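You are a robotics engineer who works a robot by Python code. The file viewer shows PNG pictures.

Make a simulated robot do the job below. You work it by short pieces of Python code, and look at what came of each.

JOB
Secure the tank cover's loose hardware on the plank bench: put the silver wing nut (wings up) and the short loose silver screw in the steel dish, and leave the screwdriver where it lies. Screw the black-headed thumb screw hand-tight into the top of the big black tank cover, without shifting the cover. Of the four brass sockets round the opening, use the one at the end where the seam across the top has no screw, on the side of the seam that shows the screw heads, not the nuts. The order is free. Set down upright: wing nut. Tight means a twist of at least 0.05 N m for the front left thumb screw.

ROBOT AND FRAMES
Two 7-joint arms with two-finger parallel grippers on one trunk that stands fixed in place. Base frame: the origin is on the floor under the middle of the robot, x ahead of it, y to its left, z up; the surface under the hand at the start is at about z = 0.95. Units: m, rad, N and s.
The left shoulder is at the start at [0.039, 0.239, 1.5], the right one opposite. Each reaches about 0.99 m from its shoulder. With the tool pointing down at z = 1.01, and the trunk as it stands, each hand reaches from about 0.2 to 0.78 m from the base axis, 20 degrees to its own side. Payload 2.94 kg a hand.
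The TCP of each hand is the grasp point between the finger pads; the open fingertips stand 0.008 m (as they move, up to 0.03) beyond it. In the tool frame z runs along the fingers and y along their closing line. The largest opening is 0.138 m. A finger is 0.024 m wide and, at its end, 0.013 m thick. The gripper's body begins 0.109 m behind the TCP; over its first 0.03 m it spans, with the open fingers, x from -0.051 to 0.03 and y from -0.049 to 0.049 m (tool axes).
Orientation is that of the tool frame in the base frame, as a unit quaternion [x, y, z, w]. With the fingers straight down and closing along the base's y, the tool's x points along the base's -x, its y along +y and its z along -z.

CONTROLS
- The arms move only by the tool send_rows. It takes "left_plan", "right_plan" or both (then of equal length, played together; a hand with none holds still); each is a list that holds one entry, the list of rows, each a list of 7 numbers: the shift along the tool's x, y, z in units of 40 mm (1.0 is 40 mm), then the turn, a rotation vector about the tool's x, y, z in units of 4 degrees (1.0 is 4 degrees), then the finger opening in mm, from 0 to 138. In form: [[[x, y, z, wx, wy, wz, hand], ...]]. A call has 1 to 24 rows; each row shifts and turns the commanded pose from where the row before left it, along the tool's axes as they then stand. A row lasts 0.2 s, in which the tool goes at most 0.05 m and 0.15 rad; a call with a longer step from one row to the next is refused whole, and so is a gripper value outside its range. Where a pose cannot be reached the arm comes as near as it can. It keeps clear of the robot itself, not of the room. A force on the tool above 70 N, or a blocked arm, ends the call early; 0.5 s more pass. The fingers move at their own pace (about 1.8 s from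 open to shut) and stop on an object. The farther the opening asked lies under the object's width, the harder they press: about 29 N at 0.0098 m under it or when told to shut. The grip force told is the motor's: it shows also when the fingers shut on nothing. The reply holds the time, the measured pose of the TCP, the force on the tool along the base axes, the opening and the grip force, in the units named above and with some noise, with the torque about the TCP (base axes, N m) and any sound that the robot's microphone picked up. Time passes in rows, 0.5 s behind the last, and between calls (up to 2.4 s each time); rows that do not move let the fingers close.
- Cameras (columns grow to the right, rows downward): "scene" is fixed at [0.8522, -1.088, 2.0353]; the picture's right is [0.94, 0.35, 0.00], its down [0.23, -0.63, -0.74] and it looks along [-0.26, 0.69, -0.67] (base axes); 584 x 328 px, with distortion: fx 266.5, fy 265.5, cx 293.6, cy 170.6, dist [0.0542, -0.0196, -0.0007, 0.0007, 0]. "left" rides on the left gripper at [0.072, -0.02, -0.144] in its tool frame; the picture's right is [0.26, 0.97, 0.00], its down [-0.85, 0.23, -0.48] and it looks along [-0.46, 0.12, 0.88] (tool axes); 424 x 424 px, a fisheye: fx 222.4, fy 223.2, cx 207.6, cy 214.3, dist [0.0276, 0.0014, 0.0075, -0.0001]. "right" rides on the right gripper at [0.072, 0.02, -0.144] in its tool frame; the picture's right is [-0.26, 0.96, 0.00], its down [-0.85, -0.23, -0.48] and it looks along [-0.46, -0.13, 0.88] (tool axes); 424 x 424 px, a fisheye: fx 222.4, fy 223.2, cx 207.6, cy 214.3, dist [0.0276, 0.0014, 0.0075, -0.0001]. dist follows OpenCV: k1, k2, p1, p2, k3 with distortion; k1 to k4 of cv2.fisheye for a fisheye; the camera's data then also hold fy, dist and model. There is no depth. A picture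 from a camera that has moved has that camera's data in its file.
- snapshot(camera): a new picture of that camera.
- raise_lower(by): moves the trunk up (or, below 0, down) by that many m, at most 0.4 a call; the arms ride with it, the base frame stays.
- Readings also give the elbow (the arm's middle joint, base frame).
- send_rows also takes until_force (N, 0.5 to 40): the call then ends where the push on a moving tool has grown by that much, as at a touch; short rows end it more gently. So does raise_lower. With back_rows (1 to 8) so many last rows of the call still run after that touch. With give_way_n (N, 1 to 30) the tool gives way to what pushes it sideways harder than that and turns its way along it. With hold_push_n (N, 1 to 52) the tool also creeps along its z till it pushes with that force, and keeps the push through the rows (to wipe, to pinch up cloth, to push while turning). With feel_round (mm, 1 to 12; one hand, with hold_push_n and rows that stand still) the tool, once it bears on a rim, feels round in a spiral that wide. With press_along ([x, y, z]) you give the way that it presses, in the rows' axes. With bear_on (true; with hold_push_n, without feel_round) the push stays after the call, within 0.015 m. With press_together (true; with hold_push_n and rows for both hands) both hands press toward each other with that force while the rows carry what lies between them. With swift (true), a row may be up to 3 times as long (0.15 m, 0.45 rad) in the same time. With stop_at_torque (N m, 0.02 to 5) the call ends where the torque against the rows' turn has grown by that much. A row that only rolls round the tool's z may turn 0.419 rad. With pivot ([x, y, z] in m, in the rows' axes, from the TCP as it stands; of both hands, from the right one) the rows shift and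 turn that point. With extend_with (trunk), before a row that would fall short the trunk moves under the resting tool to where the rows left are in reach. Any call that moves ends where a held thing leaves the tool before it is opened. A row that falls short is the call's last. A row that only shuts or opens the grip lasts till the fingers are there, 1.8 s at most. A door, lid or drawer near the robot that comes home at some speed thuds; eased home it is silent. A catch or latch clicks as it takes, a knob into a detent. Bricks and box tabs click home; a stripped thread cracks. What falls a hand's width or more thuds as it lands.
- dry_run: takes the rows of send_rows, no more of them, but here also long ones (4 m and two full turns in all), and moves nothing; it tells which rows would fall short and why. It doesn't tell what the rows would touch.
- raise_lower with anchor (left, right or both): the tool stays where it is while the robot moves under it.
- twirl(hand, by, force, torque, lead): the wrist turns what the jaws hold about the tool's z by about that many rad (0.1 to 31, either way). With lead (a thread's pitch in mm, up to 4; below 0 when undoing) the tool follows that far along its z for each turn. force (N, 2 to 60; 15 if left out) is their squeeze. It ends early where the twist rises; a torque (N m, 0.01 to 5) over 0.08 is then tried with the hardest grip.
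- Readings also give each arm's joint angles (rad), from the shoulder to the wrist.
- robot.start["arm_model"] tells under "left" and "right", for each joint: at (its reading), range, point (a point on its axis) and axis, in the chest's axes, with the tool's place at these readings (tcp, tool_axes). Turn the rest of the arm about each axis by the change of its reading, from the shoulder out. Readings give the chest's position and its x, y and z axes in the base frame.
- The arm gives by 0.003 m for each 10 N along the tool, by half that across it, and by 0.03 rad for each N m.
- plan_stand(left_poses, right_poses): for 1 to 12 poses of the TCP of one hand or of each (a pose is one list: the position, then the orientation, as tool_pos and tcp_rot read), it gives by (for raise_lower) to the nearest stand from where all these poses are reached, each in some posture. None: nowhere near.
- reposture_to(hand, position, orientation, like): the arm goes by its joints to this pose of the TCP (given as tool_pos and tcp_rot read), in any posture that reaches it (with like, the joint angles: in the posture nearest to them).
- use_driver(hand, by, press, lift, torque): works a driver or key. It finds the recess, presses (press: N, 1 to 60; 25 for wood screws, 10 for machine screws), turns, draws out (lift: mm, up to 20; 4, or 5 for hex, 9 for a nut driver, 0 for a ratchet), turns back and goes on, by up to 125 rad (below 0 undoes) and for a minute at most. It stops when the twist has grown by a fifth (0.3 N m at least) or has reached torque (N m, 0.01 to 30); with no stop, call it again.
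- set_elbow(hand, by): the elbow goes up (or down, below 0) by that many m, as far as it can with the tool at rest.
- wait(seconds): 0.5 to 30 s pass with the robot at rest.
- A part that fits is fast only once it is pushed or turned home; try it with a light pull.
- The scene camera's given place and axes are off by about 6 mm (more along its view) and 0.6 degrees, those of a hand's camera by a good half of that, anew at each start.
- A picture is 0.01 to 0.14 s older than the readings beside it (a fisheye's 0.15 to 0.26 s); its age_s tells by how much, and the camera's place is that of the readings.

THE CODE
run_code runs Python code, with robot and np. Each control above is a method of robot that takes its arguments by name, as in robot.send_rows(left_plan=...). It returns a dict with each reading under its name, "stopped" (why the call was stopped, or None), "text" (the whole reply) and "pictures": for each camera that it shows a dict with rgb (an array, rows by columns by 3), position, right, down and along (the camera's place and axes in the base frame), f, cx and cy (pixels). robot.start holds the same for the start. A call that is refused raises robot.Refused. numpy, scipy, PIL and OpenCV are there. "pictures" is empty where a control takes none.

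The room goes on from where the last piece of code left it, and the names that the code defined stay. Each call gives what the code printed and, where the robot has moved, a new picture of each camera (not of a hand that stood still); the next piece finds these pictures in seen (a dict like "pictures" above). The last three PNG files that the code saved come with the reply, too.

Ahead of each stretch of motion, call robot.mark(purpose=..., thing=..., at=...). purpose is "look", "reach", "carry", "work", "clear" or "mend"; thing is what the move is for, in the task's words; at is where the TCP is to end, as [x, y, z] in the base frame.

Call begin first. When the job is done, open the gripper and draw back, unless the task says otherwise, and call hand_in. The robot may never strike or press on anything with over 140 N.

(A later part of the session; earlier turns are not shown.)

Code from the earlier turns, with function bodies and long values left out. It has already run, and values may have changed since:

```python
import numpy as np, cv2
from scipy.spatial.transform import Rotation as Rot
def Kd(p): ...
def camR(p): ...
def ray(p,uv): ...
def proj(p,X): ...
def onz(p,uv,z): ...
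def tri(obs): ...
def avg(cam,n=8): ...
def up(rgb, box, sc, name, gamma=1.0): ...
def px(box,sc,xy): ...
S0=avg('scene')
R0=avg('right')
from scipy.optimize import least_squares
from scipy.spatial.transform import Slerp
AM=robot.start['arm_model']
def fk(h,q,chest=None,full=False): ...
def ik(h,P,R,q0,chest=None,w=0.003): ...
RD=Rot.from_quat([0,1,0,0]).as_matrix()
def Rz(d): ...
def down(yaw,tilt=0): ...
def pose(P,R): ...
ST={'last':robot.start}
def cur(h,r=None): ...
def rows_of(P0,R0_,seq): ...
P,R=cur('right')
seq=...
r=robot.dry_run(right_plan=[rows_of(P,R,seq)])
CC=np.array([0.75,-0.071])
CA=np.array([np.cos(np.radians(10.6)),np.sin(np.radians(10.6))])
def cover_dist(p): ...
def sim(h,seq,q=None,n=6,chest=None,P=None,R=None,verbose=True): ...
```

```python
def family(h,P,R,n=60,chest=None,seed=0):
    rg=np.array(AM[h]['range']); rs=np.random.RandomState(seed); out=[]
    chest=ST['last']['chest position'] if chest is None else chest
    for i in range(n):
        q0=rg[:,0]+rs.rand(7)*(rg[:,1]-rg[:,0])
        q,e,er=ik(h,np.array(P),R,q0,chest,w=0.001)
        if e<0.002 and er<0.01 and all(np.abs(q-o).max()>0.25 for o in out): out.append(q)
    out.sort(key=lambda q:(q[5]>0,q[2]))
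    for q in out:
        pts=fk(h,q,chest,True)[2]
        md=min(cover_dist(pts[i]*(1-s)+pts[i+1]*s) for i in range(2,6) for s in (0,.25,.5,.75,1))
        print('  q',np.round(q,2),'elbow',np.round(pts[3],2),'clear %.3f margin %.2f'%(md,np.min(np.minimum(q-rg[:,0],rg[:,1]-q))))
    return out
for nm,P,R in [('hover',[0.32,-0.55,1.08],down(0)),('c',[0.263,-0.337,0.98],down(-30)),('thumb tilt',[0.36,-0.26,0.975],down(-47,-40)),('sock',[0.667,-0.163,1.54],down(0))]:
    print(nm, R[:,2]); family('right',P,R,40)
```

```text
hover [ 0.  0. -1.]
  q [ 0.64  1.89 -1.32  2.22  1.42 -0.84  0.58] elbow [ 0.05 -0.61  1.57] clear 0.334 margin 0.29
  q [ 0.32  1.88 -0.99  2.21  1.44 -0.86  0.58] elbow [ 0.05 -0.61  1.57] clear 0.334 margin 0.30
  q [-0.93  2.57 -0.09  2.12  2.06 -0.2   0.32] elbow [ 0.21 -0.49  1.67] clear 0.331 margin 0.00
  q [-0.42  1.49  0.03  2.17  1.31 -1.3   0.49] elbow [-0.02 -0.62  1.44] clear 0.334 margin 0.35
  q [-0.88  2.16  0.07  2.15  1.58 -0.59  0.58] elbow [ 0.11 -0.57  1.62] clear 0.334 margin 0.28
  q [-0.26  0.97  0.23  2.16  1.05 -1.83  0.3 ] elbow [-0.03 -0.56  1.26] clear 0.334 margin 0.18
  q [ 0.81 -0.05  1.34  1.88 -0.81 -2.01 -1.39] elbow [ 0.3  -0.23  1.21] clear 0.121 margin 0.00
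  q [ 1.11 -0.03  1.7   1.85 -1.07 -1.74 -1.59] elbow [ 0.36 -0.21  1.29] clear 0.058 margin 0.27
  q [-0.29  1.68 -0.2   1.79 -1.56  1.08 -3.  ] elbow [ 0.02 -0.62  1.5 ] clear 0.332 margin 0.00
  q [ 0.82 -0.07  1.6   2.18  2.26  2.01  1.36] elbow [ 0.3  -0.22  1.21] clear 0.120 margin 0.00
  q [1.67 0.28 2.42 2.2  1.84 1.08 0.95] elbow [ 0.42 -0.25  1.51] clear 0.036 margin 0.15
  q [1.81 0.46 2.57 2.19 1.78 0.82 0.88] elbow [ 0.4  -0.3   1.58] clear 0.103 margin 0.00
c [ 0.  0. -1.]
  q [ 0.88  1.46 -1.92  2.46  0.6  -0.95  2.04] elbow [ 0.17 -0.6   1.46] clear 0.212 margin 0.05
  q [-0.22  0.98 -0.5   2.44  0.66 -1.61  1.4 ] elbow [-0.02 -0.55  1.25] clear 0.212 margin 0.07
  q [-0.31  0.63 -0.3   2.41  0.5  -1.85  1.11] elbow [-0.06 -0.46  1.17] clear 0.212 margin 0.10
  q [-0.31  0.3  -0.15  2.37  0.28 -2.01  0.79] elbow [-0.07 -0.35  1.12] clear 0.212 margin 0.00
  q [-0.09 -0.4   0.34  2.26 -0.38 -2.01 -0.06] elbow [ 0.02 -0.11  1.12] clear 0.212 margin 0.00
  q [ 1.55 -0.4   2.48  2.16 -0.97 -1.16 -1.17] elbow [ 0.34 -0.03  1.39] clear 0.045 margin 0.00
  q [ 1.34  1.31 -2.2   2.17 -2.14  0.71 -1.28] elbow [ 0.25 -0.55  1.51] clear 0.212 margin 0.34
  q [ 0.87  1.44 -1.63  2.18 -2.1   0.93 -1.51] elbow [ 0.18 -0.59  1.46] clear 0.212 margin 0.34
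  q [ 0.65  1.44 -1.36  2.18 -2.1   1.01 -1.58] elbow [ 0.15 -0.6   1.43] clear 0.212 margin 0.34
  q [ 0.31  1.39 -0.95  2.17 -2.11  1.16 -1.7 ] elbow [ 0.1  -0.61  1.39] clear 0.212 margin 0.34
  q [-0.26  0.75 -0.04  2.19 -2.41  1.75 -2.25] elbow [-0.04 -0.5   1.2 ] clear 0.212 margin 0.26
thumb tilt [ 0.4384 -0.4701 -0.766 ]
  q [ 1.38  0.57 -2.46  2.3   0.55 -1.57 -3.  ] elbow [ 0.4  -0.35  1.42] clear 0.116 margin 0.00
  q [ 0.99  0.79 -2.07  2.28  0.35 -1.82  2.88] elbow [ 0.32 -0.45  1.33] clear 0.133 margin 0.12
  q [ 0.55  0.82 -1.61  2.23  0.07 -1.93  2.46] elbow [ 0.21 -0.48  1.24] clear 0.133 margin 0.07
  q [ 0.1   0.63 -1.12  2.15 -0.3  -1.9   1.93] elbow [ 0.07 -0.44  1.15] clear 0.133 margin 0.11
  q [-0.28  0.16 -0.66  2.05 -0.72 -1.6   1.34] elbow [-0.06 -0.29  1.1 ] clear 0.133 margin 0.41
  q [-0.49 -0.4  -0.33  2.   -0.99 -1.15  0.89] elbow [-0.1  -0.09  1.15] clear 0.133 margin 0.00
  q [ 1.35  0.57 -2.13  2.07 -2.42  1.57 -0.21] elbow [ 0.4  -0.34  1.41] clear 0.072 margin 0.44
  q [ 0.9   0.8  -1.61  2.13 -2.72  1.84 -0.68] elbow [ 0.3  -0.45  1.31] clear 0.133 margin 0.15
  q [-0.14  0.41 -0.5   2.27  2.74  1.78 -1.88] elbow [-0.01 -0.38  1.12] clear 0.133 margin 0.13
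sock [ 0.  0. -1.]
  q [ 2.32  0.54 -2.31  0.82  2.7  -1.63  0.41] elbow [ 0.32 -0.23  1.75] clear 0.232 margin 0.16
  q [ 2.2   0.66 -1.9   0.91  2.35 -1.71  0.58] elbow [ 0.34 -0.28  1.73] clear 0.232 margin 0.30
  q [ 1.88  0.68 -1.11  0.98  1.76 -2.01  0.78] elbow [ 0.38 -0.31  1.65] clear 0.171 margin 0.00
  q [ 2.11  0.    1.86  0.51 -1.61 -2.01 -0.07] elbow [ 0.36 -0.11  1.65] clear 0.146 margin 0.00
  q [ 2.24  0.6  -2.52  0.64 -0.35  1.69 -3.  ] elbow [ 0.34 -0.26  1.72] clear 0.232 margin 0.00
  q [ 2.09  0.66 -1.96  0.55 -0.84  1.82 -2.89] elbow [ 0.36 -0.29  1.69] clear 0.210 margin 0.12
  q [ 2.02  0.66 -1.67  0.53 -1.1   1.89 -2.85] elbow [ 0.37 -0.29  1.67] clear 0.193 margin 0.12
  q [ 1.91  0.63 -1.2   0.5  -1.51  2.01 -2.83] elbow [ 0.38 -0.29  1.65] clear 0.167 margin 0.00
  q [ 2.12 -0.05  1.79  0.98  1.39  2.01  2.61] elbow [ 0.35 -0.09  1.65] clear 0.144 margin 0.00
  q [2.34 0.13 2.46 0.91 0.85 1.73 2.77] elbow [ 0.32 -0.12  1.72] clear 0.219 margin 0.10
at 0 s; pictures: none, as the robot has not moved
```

```python
def jpath(h,q0,q1,n=10,verbose=False):
    ch=ST['last']['chest position']
    P0=fk(h,q0,ch)[0];P1=fk(h,q1,ch)[0];u=(P1-P0)/np.linalg.norm(P1-P0);dev=0;md=9;zmin=9
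    for t in np.linspace(0,1,n+1):
        P,R,pts=fk(h,q0+(q1-q0)*t,ch,True);d=P-P0;dev=max(dev,np.linalg.norm(d-u*(d@u)));zmin=min(zmin,P[2])
        pp=np.vstack([pts,P]);c=min(cover_dist(pp[i]*(1-s)+pp[i+1]*s) for i in range(2,7) for s in (0,.5,1));md=min(md,c)
        if verbose: print(round(t,1),np.round(P,2),np.round(R[:,2],2),'elbow',np.round(pts[3],2),round(c,3))
    return round(dev,3),round(md,3),round(zmin,3)
q0=np.array(robot.start['right_joint angles'])
Ph=np.array([0.325,-0.55,1.11])
for yaw in (0,-30):
 for g in ([0.9,1.6,-1.6,2.2,1.3,-1.0,0.8],[0.3,1.4,-0.9,2.2,1.3,-1.2,0.6],[0,1.2,-0.4,2.2,1.2,-1.5,0.5],[-0.3,1.2,0.1,2.2,1.1,-1.5,0.4],[1.3,1.4,-2.1,2.2,1.3,-1.0,0.8],[0.6,1.6,-1.2,1.9,-1.7,1.0,-2.5]):
    q,e,er=ik('right',Ph,down(yaw),np.array(g))
    print(yaw,np.round(q,2),round(e,4),jpath('right',q0,q))
q,e,er=ik('right',Ph,down(0),np.array([0.3,1.4,-0.9,2.2,1.3,-1.2,0.6]));jpath('right',q0,q,verbose=True)
```

```text
0 [ 0.95  1.93 -1.56  2.24  1.48 -0.9   0.54] 0.0 (np.float64(0.515), 0.049, np.float64(1.11))
0 [ 0.31  1.94 -0.91  2.23  1.52 -0.89  0.54] 0.0 (np.float64(0.478), 0.071, np.float64(1.11))
0 [-0.36  1.29  0.19  2.19  1.27 -1.58  0.43] 0.0 (np.float64(0.422), 0.134, np.float64(1.11))
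0 [-0.34  1.25  0.2   2.19  1.26 -1.62  0.42] 0.0 (np.float64(0.418), 0.132, np.float64(1.11))
0 [ 1.39  1.93 -2.02  2.23  1.45 -0.91  0.54] 0.0 (np.float64(0.569), 0.058, np.float64(1.11))
0 [-0.38  1.67 -0.02  1.8  -1.55  1.17 -3.  ] 0.0016 (np.float64(0.383), 0.112, np.float64(1.11))
-30 [ 0.95  1.93 -1.57  2.24  1.48 -0.9   1.06] 0.0 (np.float64(0.515), 0.049, np.float64(1.11))
-30 [ 0.31  1.94 -0.91  2.23  1.52 -0.89  1.06] 0.0 (np.float64(0.478), 0.072, np.float64(1.11))
-30 [-0.33  1.23  0.2   2.18  1.24 -1.64  0.94] 0.0 (np.float64(0.416), 0.13, np.float64(1.11))
-30 [-0.32  1.18  0.22  2.18  1.22 -1.69  0.92] 0.0 (np.float64(0.411), 0.128, np.float64(1.11))
-30 [ 1.39  1.93 -2.02  2.23  1.45 -0.91  1.06] 0.0 (np.float64(0.569), 0.058, np.float64(1.11))
-30 [ 0.59  1.9  -1.21  1.85 -1.37  0.91 -2.53] 0.0 (np.float64(0.466), -0.003, np.float64(1.11))
0.0 [ 0.44 -0.53  1.63] [ 0.  0. -1.] elbow [ 0.34 -0.22  1.72] 0.228
0.1 [ 0.32 -0.69  1.63] [-0.15 -0.35 -0.92] elbow [ 0.36 -0.3   1.68] 0.203
0.2 [ 0.17 -0.78  1.71] [-0.47 -0.6  -0.64] elbow [ 0.37 -0.37  1.63] 0.199
0.3 [ 0.06 -0.76  1.85] [-0.78 -0.61 -0.15] elbow [ 0.35 -0.43  1.59] 0.229
0.4 [ 0.05 -0.65  2.  ] [-0.84 -0.35  0.42] elbow [ 0.32 -0.48  1.55] 0.281
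0.5 [ 0.17 -0.49  2.09] [-0.54  0.07  0.84] elbow [ 0.28 -0.53  1.52] 0.323
0.6 [ 0.38 -0.35  2.05] [0.03 0.45 0.89] elbow [ 0.23 -0.57  1.51] 0.354
0.7 [ 0.58 -0.29  1.85] [0.59 0.62 0.51] elbow [ 0.17 -0.59  1.5 ] 0.286
0.8 [ 0.66 -0.33  1.56] [ 0.83  0.54 -0.15] elbow [ 0.12 -0.61  1.52] 0.071
0.9 [ 0.56 -0.44  1.27] [ 0.6   0.27 -0.76] elbow [ 0.08 -0.61  1.55] 0.149
1.0 [ 0.33 -0.55  1.11] [-0. -0. -1.] elbow [ 0.05 -0.6   1.59] 0.332
at 0 s; pictures: none, as the robot has not moved
```

```python
from scipy.optimize import minimize
import time
def fkb(h,Q,chest):
    m=AM[h]; N=len(Q); R=np.tile(np.eye(3),(N,1,1)); t=np.zeros((N,3)); pts=[]
    for i in range(7):
        a=np.array(m['axis'][i]);a/=np.linalg.norm(a);p=np.array(m['point'][i])
        pts.append(R@p+t)
        Kx=np.array([[0,-a[2],a[1]],[a[2],0,-a[0]],[-a[1],a[0],0]]);th=(Q[:,i]-m['at'][i])[:,None,None]
        Ri=np.eye(3)+np.sin(th)*Kx+(1-np.cos(th))*(Kx@Kx)
        t=np.einsum('nij,nj->ni',R,p-Ri@p)+t; R=R@Ri
    pts.append(R@np.array(m['tcp'])+t)
    return np.stack(pts,1)+np.array(chest), R@np.array(m['tool_axes']).T
def cdist_b(X):
    d=X[...,:2]-CC; t=np.clip(d@CA,-0.17,0.17); hh=np.linalg.norm(d-t[...,None]*CA,axis=-1)-0.185; v=X[...,2]-1.51
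    return np.hypot(np.maximum(hh,0),np.maximum(v,0))+np.minimum(np.maximum(hh,v),0)
ch=robot.start['chest position']; rg=np.array(AM['right']['range'])
def seg(qa,qb,n=14):
    Q=qa+(qb-qa)*np.linspace(0,1,n+1)[:,None]; X,R=fkb('right',Q,ch); P=X[:,7]
    u=P[-1]-P[0]; s=np.clip((P-P[0])@u/(u@u),0,1); dev=np.linalg.norm(P-P[0]-s[:,None]*u,axis=1).max()
    L=np.linalg.norm(np.diff(P,axis=0),axis=1).sum()
    ang=np.arccos(np.clip((np.einsum('nij,nij->n',R[1:],R[:-1])-1)/2,-1,1)).sum()
    XX=np.concatenate([X[:,2:],(X[:,2:-1]+X[:,3:])/2],1)
    return dict(dev=dev,L=L,ang=ang,clear=cdist_b(XX).min(),sink=min(P[0,2],P[-1,2])-P[:,2].min(),zmin=XX[...,2].min(),torso=np.linalg.norm(X[:,3:,:2],axis=-1).min())
def cost(qm,qe):
    c=0
    for a,b in ((q0,qm),(qm,qe)):
        s=seg(a,b); c+=s['L']+0.08*s['ang']+20*(max(0,s['dev']-0.15)+max(0,0.16-s['clear'])+max(0,s['sink']-0.02)+max(0,1.09-s['zmin'])+max(0,0.33-s['torso']))+0.01*np.linalg.norm(b-a)
    return c
t0=time.time(); res=[]
for g in ([0.3,1.6,-0.9,2.2,1.3,-1.0,0.6],[-0.3,1.5,0.0,2.2,1.3,-1.3,0.5],[-0.3,1.1,0.25,2.2,1.1,-1.75,0.4]):
    qe,e,er=ik('right',Ph,down(0),np.array(g))
    r=minimize(cost,(q0+qe)/2,args=(qe,),method='Powell',bounds=[(a+.1,b-.1) for a,b in rg],options=dict(maxfev=2500))
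    res.append((r.fun,r.x,qe)); print(round(r.fun,3),np.round(r.x,2),np.round(qe,2),time.time()-t0)
    for a,b in ((q0,r.x),(r.x,qe)): print('   ',{k:round(float(v),3) for k,v in seg(a,b).items()})
_,qm,qe=min(res,key=lambda x:x[0]); jpath('right',q0,qm,6,True); jpath('right',qm,qe,6,True)
```

```text
4.784 [-0.98  0.91  0.64  1.5   1.25  0.56  0.91] [ 0.31  1.94 -0.91  2.23  1.52 -0.89  0.54] 0.19530463218688965
    {'dev': 0.15, 'L': 0.829, 'ang': 4.368, 'clear': 0.107, 'sink': 0.0, 'zmin': 1.208, 'torso': 0.408}
    {'dev': 0.219, 'L': 0.895, 'ang': 2.459, 'clear': 0.234, 'sink': 0.02, 'zmin': 1.09, 'torso': 0.568}
3.33 [-1.05  0.66  0.79  1.8   1.35  0.3   0.62] [-0.45  1.5   0.13  2.18  1.37 -1.35  0.49] 0.6836094856262207
    {'dev': 0.15, 'L': 0.813, 'ang': 4.406, 'clear': 0.095, 'sink': 0.0, 'zmin': 1.168, 'torso': 0.408}
    {'dev': 0.127, 'L': 0.613, 'ang': 2.305, 'clear': 0.311, 'sink': 0.012, 'zmin': 1.098, 'torso': 0.53}
3.327 [-1.05  0.64  0.9   1.87  1.4   0.12  0.53] [-0.28  1.1   0.24  2.18  1.18 -1.78  0.37] 0.947037935256958
    {'dev': 0.15, 'L': 0.827, 'ang': 4.464, 'clear': 0.093, 'sink': 0.0, 'zmin': 1.165, 'torso': 0.408}
    {'dev': 0.102, 'L': 0.571, 'ang': 2.22, 'clear': 0.323, 'sink': 0.019, 'zmin': 1.091, 'torso': 0.528}
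0.0 [ 0.44 -0.53  1.63] [ 0.  0. -1.] elbow [ 0.34 -0.22  1.72] 0.228
0.2 [ 0.37 -0.69  1.47] [-0.44 -0.3  -0.85] elbow [ 0.41 -0.3   1.54] 0.084
0.3 [ 0.23 -0.82  1.41] [-0.79 -0.49 -0.36] elbow [ 0.37 -0.37  1.36] 0.16
0.5 [ 0.13 -0.89  1.45] [-0.76 -0.58  0.3 ] elbow [ 0.24 -0.43  1.22] 0.295
0.7 [ 0.12 -0.92  1.49] [-0.27 -0.62  0.74] elbow [ 0.05 -0.47  1.16] 0.41
0.8 [ 0.15 -0.93  1.44] [ 0.38 -0.66  0.65] elbow [-0.15 -0.47  1.21] 0.473
1.0 [ 0.1  -0.91  1.31] [ 0.74 -0.68  0.06] elbow [-0.29 -0.44  1.34] 0.516
0.0 [ 0.1  -0.91  1.31] [ 0.74 -0.68  0.06] elbow [-0.29 -0.44  1.34] 0.516
0.2 [ 0.23 -0.84  1.23] [ 0.87 -0.45 -0.21] elbow [-0.25 -0.48  1.32] 0.508
0.3 [ 0.31 -0.75  1.16] [ 0.87 -0.18 -0.45] elbow [-0.21 -0.5   1.3 ] 0.499
0.5 [ 0.36 -0.66  1.12] [ 0.75  0.05 -0.66] elbow [-0.16 -0.53  1.29] 0.416
0.7 [ 0.37 -0.59  1.1 ] [ 0.53  0.17 -0.83] elbow [-0.12 -0.55  1.29] 0.35
0.8 [ 0.35 -0.56  1.09] [ 0.26  0.15 -0.95] elbow [-0.07 -0.57  1.3 ] 0.323
1.0 [ 0.32 -0.55  1.11] [ 0.  0. -1.] elbow [-0.03 -0.58  1.31] 0.332
at 0 s; pictures: none, as the robot has not moved
```

```python
from scipy.optimize import differential_evolution
def cost(qm,qe):
    c=0
    for a,b in ((q0,qm),(qm,qe)):
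        s=seg(a,b); c+=s['L']+0.08*s['ang']+20*(max(0,s['dev']-0.17)+max(0,0.125-s['clear'])+max(0,s['sink']-0.02)+max(0,1.09-s['zmin'])+max(0,0.33-s['torso']))+0.02*np.linalg.norm(b-a)
    return c
t0=time.time(); res=[]
for g in ([0.9,1.9,-1.5,2.2,1.4,-0.9,0.6],[0.3,1.6,-0.9,2.2,1.3,-1.0,0.6],[-0.3,1.5,0.0,2.2,1.3,-1.3,0.5],[-0.3,1.1,0.25,2.2,1.1,-1.75,0.4]):
    qe,e,er=ik('right',Ph,down(0),np.array(g))
    r=differential_evolution(cost,[(a+.1,b-.1) for a,b in rg],args=(qe,),maxiter=90,popsize=10,seed=1,polish=False,tol=1e-4)
    res.append((r.fun,r.x,qe)); print(round(r.fun,3),np.round(r.x,2),np.round(qe,2),time.time()-t0)
    for a,b in ((q0,r.x),(r.x,qe)): print('   ',{k:round(float(v),3) for k,v in seg(a,b).items()})
_,qm,qe=min(res,key=lambda x:x[0]); jpath('right',q0,qm,6,True); jpath('right',qm,qe,6,True)
```

```text
2.158 [-0.5   1.64  0.71  0.49  2.76 -1.14  0.03] [ 0.9   1.93 -1.51  2.24  1.49 -0.9   0.54] 3.8117456436157227
    {'dev': 0.17, 'L': 0.79, 'ang': 4.462, 'clear': 0.154, 'sink': 0.0, 'zmin': 1.38, 'torso': 0.408}
    {'dev': 0.159, 'L': 0.679, 'ang': 2.014, 'clear': 0.332, 'sink': 0.0, 'zmin': 1.11, 'torso': 0.604}
1.953 [ 0.47  0.93 -0.85  0.67  1.04  1.88  0.89] [ 0.31  1.94 -0.91  2.23  1.52 -0.89  0.54] 7.637228727340698
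    {'dev': 0.156, 'L': 0.666, 'ang': 3.68, 'clear': 0.125, 'sink': 0.0, 'zmin': 1.091, 'torso': 0.408}
    {'dev': 0.17, 'L': 0.64, 'ang': 2.778, 'clear': 0.283, 'sink': 0.004, 'zmin': 1.091, 'torso': 0.555}
1.894 [ 0.77  0.81 -0.02  0.46  0.92  1.47  1.16] [-0.45  1.5   0.13  2.18  1.37 -1.35  0.49] 11.305211305618286
    {'dev': 0.148, 'L': 0.485, 'ang': 3.234, 'clear': 0.125, 'sink': 0.0, 'zmin': 1.242, 'torso': 0.408}
    {'dev': 0.169, 'L': 0.765, 'ang': 3.292, 'clear': 0.298, 'sink': 0.0, 'zmin': 1.11, 'torso': 0.561}
1.844 [ 0.63  0.84  1.65  0.8   1.69 -1.44  0.44] [-0.28  1.1   0.24  2.18  1.18 -1.78  0.37] 14.988830089569092
    {'dev': 0.17, 'L': 0.676, 'ang': 3.578, 'clear': 0.125, 'sink': 0.0, 'zmin': 1.254, 'torso': 0.408}
    {'dev': 0.064, 'L': 0.524, 'ang': 2.88, 'clear': 0.332, 'sink': 0.0, 'zmin': 1.11, 'torso': 0.569}
0.0 [ 0.44 -0.53  1.63] [ 0.  0. -1.] elbow [ 0.34 -0.22  1.72] 0.228
0.2 [ 0.48 -0.72  1.56] [-0.12 -0.52 -0.84] elbow [ 0.38 -0.28  1.64] 0.157
0.3 [ 0.51 -0.88  1.54] [-0.11 -0.89 -0.45] elbow [ 0.4  -0.34  1.56] 0.123
0.5 [ 0.54 -0.97  1.54] [ 0.05 -1.    0.02] elbow [ 0.39 -0.39  1.47] 0.166
0.7 [ 0.56 -0.99  1.53] [ 0.3  -0.85  0.43] elbow [ 0.35 -0.44  1.4 ] 0.231
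0.8 [ 0.55 -0.95  1.5 ] [ 0.55 -0.49  0.67] elbow [ 0.29 -0.49  1.34] 0.3
1.0 [ 0.49 -0.88  1.44] [ 0.7  -0.02  0.71] elbow [ 0.21 -0.53  1.3 ] 0.355
0.0 [ 0.49 -0.88  1.44] [ 0.7  -0.02  0.71] elbow [ 0.21 -0.53  1.3 ] 0.355
0.2 [ 0.48 -0.85  1.44] [0.91 0.18 0.39] elbow [ 0.17 -0.55  1.29] 0.373
0.3 [ 0.48 -0.8   1.41] [ 0.96  0.27 -0.03] elbow [ 0.13 -0.56  1.29] 0.391
0.5 [ 0.48 -0.75  1.36] [ 0.85  0.28 -0.45] elbow [ 0.09 -0.57  1.29] 0.408
0.7 [ 0.46 -0.68  1.28] [ 0.61  0.22 -0.77] elbow [ 0.05 -0.58  1.29] 0.409
0.8 [ 0.41 -0.62  1.19] [ 0.3   0.11 -0.95] elbow [ 0.01 -0.58  1.3 ] 0.358
1.0 [ 0.32 -0.55  1.11] [ 0.  0. -1.] elbow [-0.03 -0.58  1.31] 0.332
at 0 s; pictures: none, as the robot has not moved
```

```python
qe,e,er=ik('right',Ph,down(-20),np.array([-0.3,1.2,0.2,2.2,1.1,-1.6,0.7]))
def cost2(qm):
    c=0
    for a,b in ((q0,qm),(qm,qe)):
        s=seg(a,b); c+=s['L']+0.2*s['ang']+20*(max(0,s['dev']-0.175)+max(0,0.135-s['clear'])+max(0,s['sink']-0.02)+max(0,1.09-s['zmin'])+max(0,0.33-s['torso']))+0.02*np.linalg.norm(b-a)
    return c+5*max(0,qm[5]+0.6)
res=[]
for sd in range(4):
    r=differential_evolution(cost2,[(a+.15,b-.15) for a,b in rg],maxiter=120,popsize=10,seed=sd,polish=False,tol=1e-4)
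    res.append((r.fun,r.x)); print(round(r.fun,3),np.round(r.x,2))
    for a,b in ((q0,r.x),(r.x,qe)): print('   ',{k:round(float(v),3) for k,v in seg(a,b).items()})
_,qm=min(res,key=lambda x:x[0]); jpath('right',q0,qm,8,True); jpath('right',qm,qe,6,True)
```

```text
2.622 [ 0.59  0.95  1.49  0.62  1.82 -1.38  0.51]
    {'dev': 0.174, 'L': 0.695, 'ang': 3.561, 'clear': 0.135, 'sink': 0.0, 'zmin': 1.279, 'torso': 0.408}
    {'dev': 0.059, 'L': 0.542, 'ang': 2.723, 'clear': 0.332, 'sink': 0.0, 'zmin': 1.11, 'torso': 0.588}
2.622 [ 0.59  0.96  1.47  0.61  1.84 -1.37  0.47]
    {'dev': 0.174, 'L': 0.695, 'ang': 3.572, 'clear': 0.135, 'sink': 0.0, 'zmin': 1.278, 'torso': 0.408}
    {'dev': 0.06, 'L': 0.542, 'ang': 2.705, 'clear': 0.332, 'sink': 0.0, 'zmin': 1.11, 'torso': 0.588}
2.622 [ 0.59  0.96  1.47  0.62  1.83 -1.37  0.5 ]
    {'dev': 0.175, 'L': 0.696, 'ang': 3.562, 'clear': 0.135, 'sink': 0.0, 'zmin': 1.28, 'torso': 0.408}
    {'dev': 0.06, 'L': 0.542, 'ang': 2.714, 'clear': 0.332, 'sink': 0.0, 'zmin': 1.11, 'torso': 0.588}
2.622 [ 0.59  0.96  1.49  0.62  1.82 -1.38  0.5 ]
    {'dev': 0.174, 'L': 0.695, 'ang': 3.566, 'clear': 0.135, 'sink': 0.0, 'zmin': 1.279, 'torso': 0.408}
    {'dev': 0.059, 'L': 0.541, 'ang': 2.715, 'clear': 0.332, 'sink': 0.0, 'zmin': 1.11, 'torso': 0.588}
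0.0 [ 0.44 -0.53  1.63] [ 0.  0. -1.] elbow [ 0.34 -0.22  1.72] 0.228
0.1 [ 0.47 -0.68  1.58] [-0.09 -0.42 -0.91] elbow [ 0.37 -0.27  1.67] 0.176
0.2 [ 0.5  -0.82  1.57] [-0.12 -0.75 -0.65] elbow [ 0.39 -0.32  1.6 ] 0.139
0.4 [ 0.53 -0.92  1.57] [-0.07 -0.95 -0.3 ] elbow [ 0.39 -0.37  1.54] 0.144
0.5 [ 0.56 -0.98  1.57] [ 0.08 -1.    0.06] elbow [ 0.38 -0.41  1.48] 0.189
0.6 [ 0.58 -1.    1.56] [ 0.28 -0.89  0.36] elbow [ 0.34 -0.46  1.42] 0.242
0.8 [ 0.59 -0.98  1.54] [ 0.49 -0.66  0.57] elbow [ 0.3  -0.5   1.38] 0.295
0.9 [ 0.57 -0.94  1.5 ] [ 0.65 -0.34  0.67] elbow [ 0.25 -0.53  1.35] 0.337
1.0 [ 0.51 -0.89  1.45] [0.74 0.01 0.67] elbow [ 0.19 -0.56  1.33] 0.367
0.0 [ 0.51 -0.89  1.45] [0.74 0.01 0.67] elbow [ 0.19 -0.56  1.33] 0.367
0.2 [ 0.5  -0.86  1.45] [0.92 0.2  0.34] elbow [ 0.15 -0.57  1.32] 0.384
0.3 [ 0.5  -0.81  1.42] [ 0.95  0.29 -0.08] elbow [ 0.11 -0.58  1.32] 0.4
0.5 [ 0.49 -0.76  1.36] [ 0.83  0.29 -0.48] elbow [ 0.08 -0.59  1.32] 0.416
0.7 [ 0.47 -0.69  1.28] [ 0.58  0.22 -0.78] elbow [ 0.04 -0.59  1.32] 0.414
0.8 [ 0.42 -0.62  1.19] [ 0.28  0.11 -0.95] elbow [ 0.01 -0.6   1.33] 0.361
1.0 [ 0.33 -0.55  1.11] [ 0.  0. -1.] elbow [-0.03 -0.6   1.34] 0.332
at 0 s; pictures: none, as the robot has not moved
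```

```python
Pm,Rm=fk('right',qm,ch)
robot.mark(purpose='reach',thing='silver wing nut',at=[0.31,-0.58,0.975])
def keep(r):
    ST['last']=r; return r
def show(r,h='right'):
    print('stopped:',r['stopped'],'| t',r['time_s'],'| pos',r[h+'_tool_pos'],'rot',r[h+'_tcp_rot'],'F',r[h+'_force'],'M',r[h+'_moment'],'gap',r[h+'_finger_gap'],'gf',r[h+'_gripper_force'])
    print('   q',r[h+'_joint angles'],'elbow',r[h+'_elbow'],'chest',r['chest position'], [ (k,v) for k,v in r.items() if 'sound' in k or 'hear' in k])
try:
    r=keep(robot.reposture_to(hand='right',position=pose(Pm,Rm)[:3],orientation=pose(Pm,Rm)[3:],like=[float(v) for v in qm])); print(r['text'])
except robot.Refused as e: print('refused',e)
```

```text
refused it found no way there; nothing moved
at 0 s; pictures: scene
```

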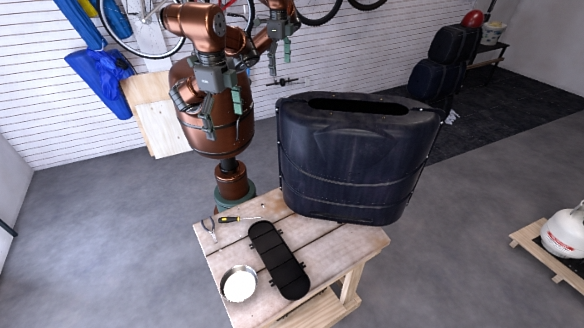

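```python
print(robot.plan_stand(right_poses=[pose(Pm,Rm)])['text'])
P,R=cur('right')
Q=q0+(qm-q0)*np.linspace(0,1,13)[1:,None]
seq=[(*fk('right',q,ch),138) for q in Q]
r=robot.dry_run(right_plan=[rows_of(P,R,seq)]); print(r['text'], r.keys())
for p in ([0.4,-0.6,0.96],[0.42,-0.64,0.96],[0.474,-0.7,1.0],[0.474,-0.7,1.05],[0.474,-0.7,1.1],[0.5,-0.8,1.2],[0.3,-0.85,1.2],[0.6,-0.3,0.96],[0.7,-0.26,1.01]):
    print(p,robot.plan_stand(right_poses=[pose(p,down(0))])['text'])
```

```text
by: None
every row is in reach dict_keys(['stopped', 'text', 'every row is in reach', 'pictures'])
[0.4, -0.6, 0.96] by: 0.0
[0.42, -0.64, 0.96] by: -0.1
[0.474, -0.7, 1.0] by: -0.3
[0.474, -0.7, 1.05] by: -0.2
[0.474, -0.7, 1.1] by: -0.2
[0.5, -0.8, 1.2] by: None
[0.3, -0.85, 1.2] by: 0.0
[0.6, -0.3, 0.96] by: -0.1
[0.7, -0.26, 1.01] by: -0.4
at 0 s; pictures: scene
```

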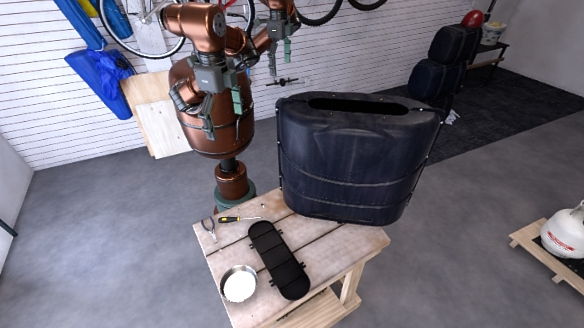

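```python
from math import comb
def bez(Cp,ts):
    n=len(Cp)-1; return sum(comb(n,i)*(ts**i*(1-ts)**(n-i))[:,None]*Cp[i] for i in range(n+1))
def pstats(Q,h='right'):
    X,R=fkb(h,Q,ch); P=X[:,7]
    dl=np.linalg.norm(np.diff(P,axis=0),axis=1); da=np.arccos(np.clip((np.einsum('nij,nij->n',R[1:],R[:-1])-1)/2,-1,1))
    XX=np.concatenate([X[:,2:],(X[:,2:-1]+X[:,3:])/2],1)
    return X,R,dl,da,cdist_b(XX).min(1),XX[...,2].min(1)
ts=np.linspace(0,1,31)
def cost3(x,qa,qb):
    Q=bez([qa,*x.reshape(-1,7),qb],ts); X,R,dl,da,cl,zm=pstats(Q)
    lim=np.maximum(0,0.15-np.minimum(Q-rg[:,0],rg[:,1]-Q))[3:]
    return 30*((dl**2).sum()+0.08*(da**2).sum()+0.03*(np.diff(Q,axis=0)**2).sum())+300*(np.maximum(0,0.15-cl)**2).sum()+300*(np.maximum(0,1.11-zm)**2).sum()+20*(lim**2).sum()+5*(np.maximum(0,0.7-Q[:,3])**2).sum()
best=None
for init in (qm,np.array([0.77,0.81,-0.02,0.46,0.92,1.47,1.16]),(q0+qe)/2):
    r=minimize(cost3,np.r_[(q0+init)/2,init,(init+qe)/2],args=(q0,qe),method='L-BFGS-B',options=dict(maxiter=300))
    Q=bez([q0,*r.x.reshape(-1,7),qe],ts); X,R,dl,da,cl,zm=pstats(Q); print(r.fun,dl.sum(),da.sum(),cl.min())
    if best is None or r.fun<best.fun: best=r
Q=bez([q0,*best.x.reshape(-1,7),qe],ts); X,R,dl,da,cl,zm=pstats(Q)
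for i in range(0,31,3): print(np.round(Q[i],2),np.round(X[i,7],2),np.round(R[i][:,2],2),np.round(X[i,3],2),round(cl[i],3))
_=sim('right',[(X[i,7],R[i]) for i in range(2,31,2)],n=3)
```

```text
4.96259336188542 0.868680690728753 6.144720413791048 0.14522211103070615
4.96259337782877 0.8686760384672448 6.144733354597483 0.1452256803655479
4.962593353310131 0.8686393408189554 6.1447453353316694 0.14522378926992352
[2.18 0.36 1.46 1.42 0.98 2.01 1.59] [ 0.44 -0.53  1.63] [ 0.  0. -1.] [ 0.34 -0.22  1.72] 0.228
[1.85 0.58 1.32 1.08 1.04 1.87 1.35] [ 0.43 -0.69  1.57] [-0.35 -0.29 -0.89] [ 0.38 -0.34  1.63] 0.177
[1.47 0.58 1.12 1.04 1.09 1.66 1.16] [ 0.42 -0.79  1.52] [-0.64 -0.56 -0.52] [ 0.39 -0.37  1.5 ] 0.145
[1.06 0.46 0.94 1.17 1.12 1.38 1.02] [ 0.43 -0.83  1.47] [-0.63 -0.77  0.  ] [ 0.37 -0.37  1.35] 0.163
[0.66 0.34 0.8  1.39 1.13 1.02 0.91] [ 0.45 -0.83  1.41] [-0.3  -0.86  0.42] [ 0.28 -0.37  1.21] 0.212
[0.28 0.27 0.72 1.63 1.12 0.6  0.84] [ 0.46 -0.81  1.35] [ 0.19 -0.78  0.59] [ 0.15 -0.36  1.13] 0.291
[-0.05  0.3   0.69  1.84  1.11  0.13  0.78] [ 0.45 -0.77  1.31] [ 0.67 -0.57  0.48] [ 0.03 -0.38  1.12] 0.393
[-0.3   0.44  0.68  1.99  1.1  -0.36  0.75] [ 0.45 -0.72  1.25] [ 0.95 -0.29  0.09] [-0.07 -0.42  1.15] 0.444
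[-0.44  0.67  0.65  2.08  1.1  -0.85  0.74] [ 0.42 -0.66  1.19] [ 0.9  -0.04 -0.44] [-0.11 -0.49  1.21] 0.396
[-0.46  0.95  0.52  2.14  1.14 -1.3   0.74] [ 0.38 -0.61  1.14] [ 0.52  0.06 -0.85] [-0.09 -0.56  1.28] 0.359
[-0.32  1.19  0.21  2.18  1.23 -1.68  0.75] [ 0.33 -0.55  1.11] [ 0.  0. -1.] [-0.03 -0.6   1.34] 0.332
[ 0.435 -0.648  1.592] q [2.03 0.54 1.47 1.14 0.93 1.86 1.47] elbow [ 0.357 -0.305  1.688] clear 0.214 err 0.0000 0.000
[ 0.423 -0.731  1.552] q [1.85 0.59 1.45 1.01 0.85 1.7  1.37] elbow [ 0.376 -0.342  1.631] clear 0.179 err 0.0000 0.000
[ 0.415 -0.786  1.517] q [1.65 0.55 1.42 0.99 0.76 1.51 1.3 ] elbow [ 0.395 -0.35   1.558] clear 0.134 err 0.0000 0.000
[ 0.421 -0.818  1.486] q [1.44 0.45 1.39 1.04 0.65 1.29 1.26] elbow [ 0.404 -0.339  1.471] clear 0.111 err 0.0000 0.000
[ 0.436 -0.831  1.451] q [1.22 0.32 1.35 1.15 0.54 1.04 1.26] elbow [ 0.394 -0.318  1.377] clear 0.101 err 0.0000 0.000
[ 0.451 -0.828  1.411] q [0.99 0.2  1.28 1.29 0.43 0.79 1.29] elbow [ 0.357 -0.297  1.285] clear 0.101 err 0.0000 0.000
[ 0.458 -0.815  1.371] q [0.72 0.11 1.17 1.43 0.31 0.56 1.38] elbow [ 0.291 -0.287  1.202] clear 0.124 err 0.0000 0.000
[ 0.458 -0.794  1.337] q [0.41 0.1  0.98 1.57 0.21 0.36 1.5 ] elbow [ 0.194 -0.301  1.137] clear 0.180 err 0.0000 0.000
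[ 0.455 -0.767  1.306] q [0.07 0.21 0.74 1.69 0.15 0.19 1.62] elbow [ 0.069 -0.348  1.109] clear 0.272 err 0.0000 0.000
[ 0.45  -0.734  1.273] q [-0.27  0.45  0.52  1.8   0.16  0.06  1.72] elbow [-0.056 -0.425  1.145] clear 0.394 err 0.0000 0.000
[ 0.441 -0.698  1.234] q [-0.56  0.8   0.37  1.89  0.23 -0.03  1.81] elbow [-0.138 -0.514  1.252] clear 0.458 err 0.0000 0.000
[ 0.424 -0.661  1.193] q [-0.85  1.22  0.3   1.95  0.32 -0.07  1.89] elbow [-0.141 -0.585  1.406] clear 0.463 err 0.0000 0.000
[ 0.398 -0.626  1.158] q [-1.15  1.54  0.51  2.08  1.08 -0.28  1.27] elbow [-0.087 -0.607  1.521] clear 0.437 err 0.0002 0.001
[ 0.366 -0.59   1.132] q [-1.15  1.68  0.6   2.12  1.39 -0.67  0.97] elbow [-0.038 -0.612  1.547] clear 0.391 err 0.0000 0.000
[ 0.325 -0.55   1.11 ] q [-1.15  1.91  0.57  2.15  1.54 -0.91  0.88] elbow [ 0.042 -0.604  1.581] clear 0.332 err 0.0000 0.000
at 0 s; pictures: none, as the robot has not moved
```

```python
def cost3b(x,qa,qb):
    Q=bez([qa,*x.reshape(-1,7),qb],ts); X,R,dl,da,cl,zm=pstats(Q)
    return cost3(x,qa,qb)+300*(np.maximum(0,0.195-cl)**2).sum()
r=minimize(cost3b,best.x,args=(q0,qe),method='L-BFGS-B',options=dict(maxiter=300))
Qd=bez([q0,*r.x.reshape(-1,7),qe],ts); Xd,Rd,dl,da,cl,zm=pstats(Qd); print(dl.sum(),da.sum(),cl.min(), np.cumsum(da)[:15])
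q=q0.copy()
for i in range(1,15):
    q=sim('right',[(Xd[i,7],Rd[i])],q=q,n=2)
    if i>=6: print('     ',i,np.round(Rd[i][:,2],2),{k:round(float(v),3) for k,v in seg(q,qe).items()})
print(robot.plan_stand(right_poses=[pose(Ph,down(-20))])['text'])
```

```text
0.9476198513481288 6.140162370488601 0.18966390058741822 [0.157  0.3215 0.4955 0.6789 0.8703 1.0683 1.2709 1.4768 1.6845 1.8924 2.0994 2.3046 2.5076 2.7088 2.9092]
[ 0.439 -0.604  1.614] q [2.11 0.5  1.47 1.22 0.97 1.95 1.53] elbow [ 0.346 -0.284  1.712] clear 0.229 err 0.0000 0.000
[ 0.433 -0.667  1.593] q [2.03 0.61 1.47 1.07 0.95 1.88 1.47] elbow [ 0.349 -0.328  1.691] clear 0.229 err 0.0000 0.000
[ 0.425 -0.718  1.571] q [1.95 0.67 1.47 0.96 0.92 1.81 1.42] elbow [ 0.353 -0.36   1.667] clear 0.224 err 0.0000 0.000
[ 0.415 -0.759  1.55 ] q [1.85 0.71 1.46 0.88 0.89 1.74 1.37] elbow [ 0.358 -0.38   1.638] clear 0.215 err 0.0000 0.000
[ 0.407 -0.793  1.531] q [1.75 0.71 1.45 0.84 0.85 1.66 1.33] elbow [ 0.365 -0.393  1.607] clear 0.203 err 0.0000 0.000
[ 0.402 -0.821  1.513] q [1.65 0.7  1.43 0.82 0.8  1.57 1.29] elbow [ 0.373 -0.398  1.572] clear 0.188 err 0.0000 0.000
      6 [-0.63 -0.52 -0.57] {'dev': 0.328, 'L': 1.568, 'ang': 5.198, 'clear': 0.188, 'sink': 0.0, 'zmin': 1.11, 'torso': 0.546}
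[ 0.4   -0.843  1.497] q [1.55 0.67 1.42 0.83 0.75 1.47 1.26] elbow [ 0.38  -0.398  1.534] clear 0.175 err 0.0000 0.000
      7 [-0.69 -0.6  -0.41] {'dev': 0.308, 'L': 1.482, 'ang': 4.974, 'clear': 0.175, 'sink': 0.0, 'zmin': 1.11, 'torso': 0.551}
[ 0.402 -0.86   1.481] q [1.44 0.62 1.4  0.86 0.7  1.36 1.24] elbow [ 0.386 -0.393  1.493] clear 0.167 err 0.0000 0.000
      8 [-0.7  -0.67 -0.24] {'dev': 0.288, 'L': 1.394, 'ang': 4.749, 'clear': 0.167, 'sink': 0.0, 'zmin': 1.11, 'torso': 0.551}
[ 0.408 -0.872  1.465] q [1.34 0.56 1.39 0.9  0.64 1.24 1.22] elbow [ 0.387 -0.385  1.449] clear 0.159 err 0.0000 0.000
      9 [-0.67 -0.74 -0.07] {'dev': 0.269, 'L': 1.303, 'ang': 4.524, 'clear': 0.159, 'sink': 0.0, 'zmin': 1.11, 'torso': 0.546}
[ 0.417 -0.88   1.448] q [1.23 0.49 1.37 0.96 0.59 1.12 1.22] elbow [ 0.384 -0.374  1.403] clear 0.152 err 0.0000 0.000
      10 [-0.6  -0.79  0.1 ] {'dev': 0.259, 'L': 1.211, 'ang': 4.3, 'clear': 0.152, 'sink': 0.0, 'zmin': 1.11, 'torso': 0.536}
[ 0.427 -0.882  1.428] q [1.12 0.42 1.34 1.03 0.53 0.99 1.22] elbow [ 0.374 -0.362  1.356] clear 0.148 err 0.0000 0.000
      11 [-0.5  -0.83  0.25] {'dev': 0.248, 'L': 1.121, 'ang': 4.079, 'clear': 0.148, 'sink': 0.0, 'zmin': 1.11, 'torso': 0.521}
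[ 0.436 -0.881  1.408] q [1.01 0.35 1.31 1.11 0.47 0.86 1.24] elbow [ 0.358 -0.35   1.31 ] clear 0.148 err 0.0000 0.000
      12 [-0.37 -0.85  0.37] {'dev': 0.236, 'L': 1.031, 'ang': 3.862, 'clear': 0.15, 'sink': 0.0, 'zmin': 1.11, 'torso': 0.501}
[ 0.443 -0.876  1.387] q [0.89 0.29 1.27 1.19 0.41 0.73 1.27] elbow [ 0.334 -0.339  1.266] clear 0.153 err 0.0000 0.000
      13 [-0.21 -0.86  0.47] {'dev': 0.222, 'L': 0.942, 'ang': 3.649, 'clear': 0.159, 'sink': 0.0, 'zmin': 1.11, 'torso': 0.476}
[ 0.449 -0.867  1.366] q [0.76 0.24 1.21 1.27 0.35 0.61 1.32] elbow [ 0.302 -0.331  1.224] clear 0.166 err 0.0000 0.000
      14 [-0.04 -0.85  0.53] {'dev': 0.208, 'L': 0.854, 'ang': 3.439, 'clear': 0.178, 'sink': 0.0, 'zmin': 1.11, 'torso': 0.448}
by: 0.0
at 0 s; pictures: scene
```

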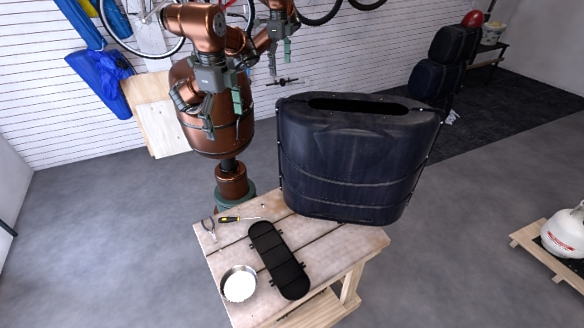

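```python
AX={h:np.array([np.array(a)/np.linalg.norm(a) for a in AM[h]['axis']]) for h in AM}
def fkj(h,q,chest):
    m=AM[h]; R=np.eye(3); t=np.zeros(3); pts=np.zeros((7,3)); ax=np.zeros((7,3))
    for i in range(7):
        a=AX[h][i];p=np.array(m['point'][i]); pts[i]=R@p+t; ax[i]=R@a
        Ri=cv2.Rodrigues(a*(q[i]-m['at'][i]))[0]; t=R@(p-Ri@p)+t; R=R@Ri
    P=R@np.array(m['tcp'])+t
    return P+chest,R@np.array(m['tool_axes']).T,pts+chest,np.vstack([np.cross(ax,P-pts).T,0.3*ax.T])
def follow(h,q,P1,R1,n=12,chest=ch):
    chest=np.array(chest);P0,R0_,_,_=fkj(h,q,chest); w=cv2.Rodrigues(R1@R0_.T)[0].ravel(); md=9; rgl=np.array(AM[h]['range'])
    for t in list(np.linspace(0,1,n+1)[1:])+[1,1]:
        Pt=P0+(P1-P0)*t;Rt=cv2.Rodrigues(w*t)[0]@R0_
        P,R,pts,J=fkj(h,q,chest); e=np.r_[Pt-P,0.3*cv2.Rodrigues(Rt@R.T)[0].ravel()]
        q=np.clip(q+J.T@np.linalg.solve(J@J.T+1e-4*np.eye(6),e),rgl[:,0],rgl[:,1]); md=min(md,cdist_b(pts[2:]).min())
    return q,md,np.linalg.norm(e),np.linalg.norm(w)
P00=fk('right',q0,ch)[0]
qes=[ik('right',Ph,down(-20),np.array(g))[0] for g in ([-0.3,1.2,0.2,2.2,1.1,-1.6,0.7],[-0.2,0.95,0.3,2.2,1.0,-1.85,0.6],[-0.3,1.5,0.0,2.2,1.3,-1.3,0.8])]
def cost4(x,qe,v=False):
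    R1=cv2.Rodrigues(x[3:])[0]@RD
    q,md,e,a=follow('right',q0.copy(),x[:3],R1,8); s=seg(q,qe)
    if v: print(np.round(x,2),np.round(R1[:,2],2),np.round(q,2),round(md,3),round(a,2),{k:round(float(v),3) for k,v in s.items()})
    return np.linalg.norm(x[:3]-P00)+s['L']+0.15*(a+s['ang'])+20*(e+max(0,0.15-md)+max(0,0.15-s['clear'])+max(0,s['dev']-0.16)+max(0,s['sink']-0.02))+2*max(0,0.7-q[3])
t0=time.time(); sols=[]
for qq in qes[:2]:
    r=differential_evolution(cost4,[(0.1,0.6),(-1.05,-0.6),(1.1,1.6),(-2.5,2.5),(-2.5,2.5),(-2.5,2.5)],args=(qq,),maxiter=60,popsize=8,seed=0,polish=False)
    print(r.fun,time.time()-t0); cost4(r.x,qq,True); sols.append(r.x)
```

```text
2.1933434125886304 6.768038511276245
[ 0.58 -0.9   1.58 -1.02  2.34  1.13] [-0.   -0.78  0.62] [1.07 0.64 0.89 0.74 0.54 0.74 1.05] 0.151 2.79 {'dev': 0.158, 'L': 0.835, 'ang': 3.357, 'clear': 0.217, 'sink': 0.0, 'zmin': 1.11, 'torso': 0.556}
2.1908263638559546 13.275689363479614
[ 0.49 -0.89  1.45 -0.45  2.4   1.14] [-0.25 -0.79  0.57] [1.04 0.5  1.27 0.75 0.18 1.01 0.95] 0.15 2.7 {'dev': 0.156, 'L': 0.856, 'ang': 3.447, 'clear': 0.188, 'sink': 0.0, 'zmin': 1.11, 'torso': 0.532}
at 0 s; pictures: none, as the robot has not moved
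```

```python
from scipy.interpolate import CubicSpline, PchipInterpolator
from scipy.spatial.transform import RotationSpline
GAP={'left':138.,'right':138.}
def plan(h,wps,gap=None,step=0.04,astep=0.13,n=None,start=None,ease=True,gspan=(0,0.8)):
    P0,R0_=start or cur(h)
    Ps=np.array([P0]+[np.array(w[0],float) for w in wps]); Rs=[R0_]
    for w in wps: Rs.append(Rs[-1] if w[1] is None else w[1])
    RR=Rot.from_matrix(np.array(Rs))
    d=np.maximum(np.linalg.norm(np.diff(Ps,axis=0),axis=1)/step,(RR[1:]*RR[:-1].inv()).magnitude()/astep)+1e-6
    u=np.r_[0,np.cumsum(d)]; fp=PchipInterpolator(u,Ps); fr=RotationSpline(u,RR) if len(u)>2 else Slerp(u,RR)
    uu=np.linspace(0,u[-1],400); pp=fp(uu); rr=fr(uu)
    s=np.r_[0,np.cumsum(np.maximum(np.linalg.norm(np.diff(pp,axis=0),axis=1)/step,(rr[1:]*rr[:-1].inv()).magnitude()/astep)+1e-9)]
    N=n or int(np.ceil(s[-1]+(1.1 if ease and s[-1]>1.5 else 0)))
    w=np.ones(N)
    if ease and N>=3: w[0]=0.5;w[-1]=0.4
    tt=np.cumsum(w)/w.sum(); ui=np.clip(np.interp(tt*s[-1],s,uu),0,u[-1])
    g0=GAP[h]; g1=g0 if gap is None else gap
    seq=[(fp(a),fr(a).as_matrix(),g0+(g1-g0)*np.clip((t-gspan[0])/(gspan[1]-gspan[0]),0,1)) for a,t in zip(ui,tt)]
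    return rows_of(P0,R0_,seq)
def send(h,rows,**kw):
    for i in range(0,len(rows),24):
        r=keep(robot.send_rows(**{h+'_plan':[rows[i:i+24]]},**kw))
        if r['stopped']: break
    GAP[h]=rows[-1][6]; show(r,h); return r
def dry(h,rows): return robot.dry_run(**{h+'_plan':[rows]})['text']
R1=cv2.Rodrigues(sols[1][3:])[0]@RD
sl=Slerp([0,1],Rot.from_matrix([RD,R1]))
wps=[([0.44,-0.76,1.55],sl(0.36).as_matrix()),([0.47,-0.895,1.44],R1)]
q=sim('right',wps); print(seg(q,qes[1]))
rows=plan('right',wps,gap=45); print(len(rows),dry('right',rows))
robot.mark(purpose='reach',thing='silver wing nut',at=[0.31,-0.58,0.975])
r=send('right',rows); print(r['text'])
```

```text
[ 0.44 -0.76  1.55] q [1.74 0.87 1.27 0.38 0.93 2.01 1.34] elbow [ 0.335 -0.439  1.617] clear 0.228 err 0.0186 0.053
[ 0.47  -0.895  1.44 ] q [ 1.12  0.84  1.53  0.03 -0.14  1.43  1.06] elbow [ 0.315 -0.493  1.418] clear 0.235 err 0.0178 0.051
{'dev': np.float64(0.20365131240613357), 'L': np.float64(1.0361406150877475), 'ang': np.float64(3.508354442116882), 'clear': np.float64(0.2828049021188763), 'sink': np.float64(0.0), 'zmin': np.float64(1.1099969656063124), 'torso': np.float64(0.5573164935408428)}
22 right hand would fall short: row 5, 6, 7, 8, 9, 10, 11, 12, 13, 14, 15, 16, 17, 18, 19, 20, 21 (row 5: joint 6 at its end (1 is at the shoulder); short by 0.013 m and 0.052 rad; another posture of the arm reaches the last pose; with extend_with the robot looks for a place from which the rows are in reach)
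stopped: None | t 2.8 | pos [0.4378, -0.6793, 1.5836] rot [-0.114, 0.963, -0.047, -0.238] F [0.6, 0.7, 0.4] M [0.02, 0.0, -0.02] gap 0.113 gf 0.1
   q [2.098, 0.846, 1.883, 0.538, 0.475, 2.004, 1.686] elbow [0.3057, -0.4057, 1.699] chest [0.0003, 0.0006, 1.4685] []
time_s: 2.8
left_tool_pos: [0.4235, -0.0815, 1.6284]
left_tcp_rot: [0.0, 1.0, 0.0, 0.0]
left_force: [0.4, 0.3, 0.1]
left_moment: [-0.01, 0.04, 0.0]
left_finger_gap: 0.1379
left_gripper_force: 0.1
left_joint angles: [2.145, 0.518, -0.942, 1.396, 2.159, -2.007, 1.599]
left_elbow: [0.3426, 0.2271, 1.7253]
right_tool_pos: [0.4378, -0.6793, 1.5836]
right_tcp_rot: [-0.114, 0.963, -0.047, -0.238]
right_force: [0.6, 0.7, 0.4]
right_moment: [0.02, 0.0, -0.02]
right_finger_gap: 0.113
right_gripper_force: 0.1
right_joint angles: [2.098, 0.846, 1.883, 0.538, 0.475, 2.004, 1.686]
right_elbow: [0.3057, -0.4057, 1.699]
right hand out of reach, approached as far as the arm can: row 5 (row 5: joint 6 at its end (1 is at the shoulder); short by 0.01 m and 0.035 rad)
right joints allow a turn about the tool's z of: [1.396, -4.712]
trunk travel left (down, up): [-0.639, 0.096]
chest position: [0.0003, 0.0006, 1.4685]
chest axes: [[1.0, 0.0, -0.0022], [0.0, 1.0, 0.0004], [0.0022, -0.0004, 1.0]]
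at 3 s; pictures: scene, right
```

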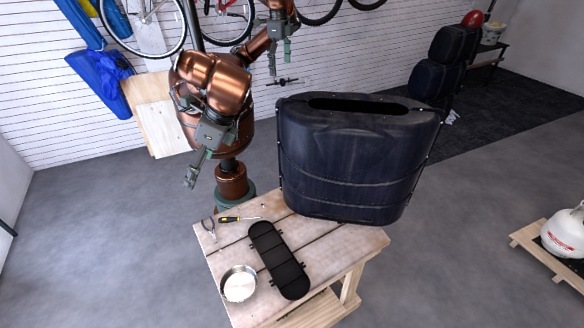

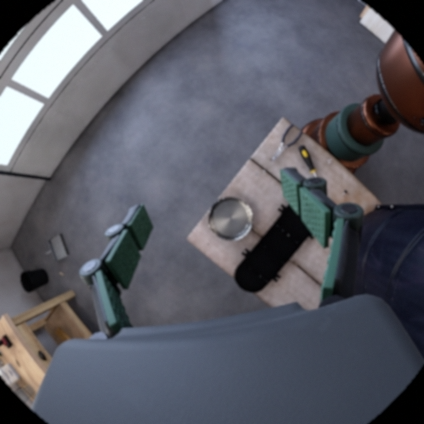

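```python
q0=np.array(ST['last']['right_joint angles']); P00=fk('right',q0,ch)[0]
sols=[]
for qq in qes[:2]:
  for sd in (0,1):
    r=differential_evolution(cost4,[(0.1,0.6),(-1.05,-0.6),(1.1,1.6),(-3,3),(-3,3),(-3,3)],args=(qq,),maxiter=70,popsize=8,seed=sd,polish=False)
    print(r.fun); cost4(r.x,qq,True); sols.append(r.x)
    rows=plan('right',[(r.x[:3],cv2.Rodrigues(r.x[3:])[0]@RD)],gap=45); print(len(rows),dry('right',rows[:24]))
```

```text
1.8884362437504059
[ 0.48 -0.69  1.46 -1.78 -2.42 -0.06] [ 0.09 -0.12  0.99] [ 0.56  0.35  0.88  1.05 -0.16  1.31 -0.51] 0.159 2.95 {'dev': 0.157, 'L': 0.798, 'ang': 3.354, 'clear': 0.244, 'sink': 0.0, 'zmin': 1.11, 'torso': 0.453}
24 right hand would fall short: row 1, 2, 3, 4, 5, 6, 7, 8, 9, 10, 11, 12, 13, 14, 15, 16, 17, 18, 19, 20, 21, 22, 23 (row 1: joint 6 at its end (1 is at the shoulder); short by 0.002 m and 0.052 rad; another posture of the arm reaches the last pose; with extend_with the robot looks for a place from which the rows are in reach)
1.90872555001182
[ 0.52 -0.88  1.55  0.07 -2.93 -1.12] [ 0.02 -0.67  0.75] [0.92 0.52 1.07 0.95 0.1  0.72 0.63] 0.152 2.61 {'dev': 0.158, 'L': 0.827, 'ang': 3.052, 'clear': 0.211, 'sink': 0.0, 'zmin': 1.11, 'torso': 0.528}
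22 right hand would fall short: row 1, 2, 3, 4, 5, 6, 7, 8, 9, 10, 11, 12, 13, 14, 15, 16, 17, 18, 19, 20, 21 (row 1: joint 6 at its end (1 is at the shoulder); short by 0.005 m and 0.052 rad; another posture of the arm reaches the last pose; with extend_with the robot looks for a place from which the rows are in reach)
1.9416506906324935
[ 0.5  -0.77  1.44  1.4   2.63  1.06] [-0.28 -0.57  0.78] [ 0.93  0.35  1.13  0.78  0.08  1.35 -0.3 ] 0.15 2.73 {'dev': 0.147, 'L': 0.836, 'ang': 3.342, 'clear': 0.159, 'sink': 0.0, 'zmin': 1.11, 'torso': 0.494}
23 right hand would fall short: row 1, 2, 3, 4, 5, 6, 7, 8, 9, 10, 11, 12, 13, 14, 15, 16, 17, 18, 19, 20, 21, 22 (row 1: joint 6 at its end (1 is at the shoulder); short by 0.003 m and 0.052 rad; another posture of the arm reaches the last pose; with extend_with the robot looks for a place from which the rows are in reach)
1.7705617890092697
[ 0.45 -0.69  1.57 -2.2   1.21  2.42] [ 0.97 -0.26  0.01] [ 1.88  0.57  1.66  2.01 -0.39 -1.95  0.79] 0.151 3.09 {'dev': 0.115, 'L': 0.769, 'ang': 3.25, 'clear': 0.156, 'sink': 0.0, 'zmin': 1.11, 'torso': 0.503}
25 right hand would fall short: row 11, 12, 13, 14, 15, 16, 17, 18, 19, 20, 21, 22, 23, 24 (row 11: the arm would meet the other arm; short by 0.0 m and 0.07 rad; another posture of the arm reaches the last pose; with extend_with the robot looks for a place from which the rows are in reach)
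at 3 s; pictures: scene
```

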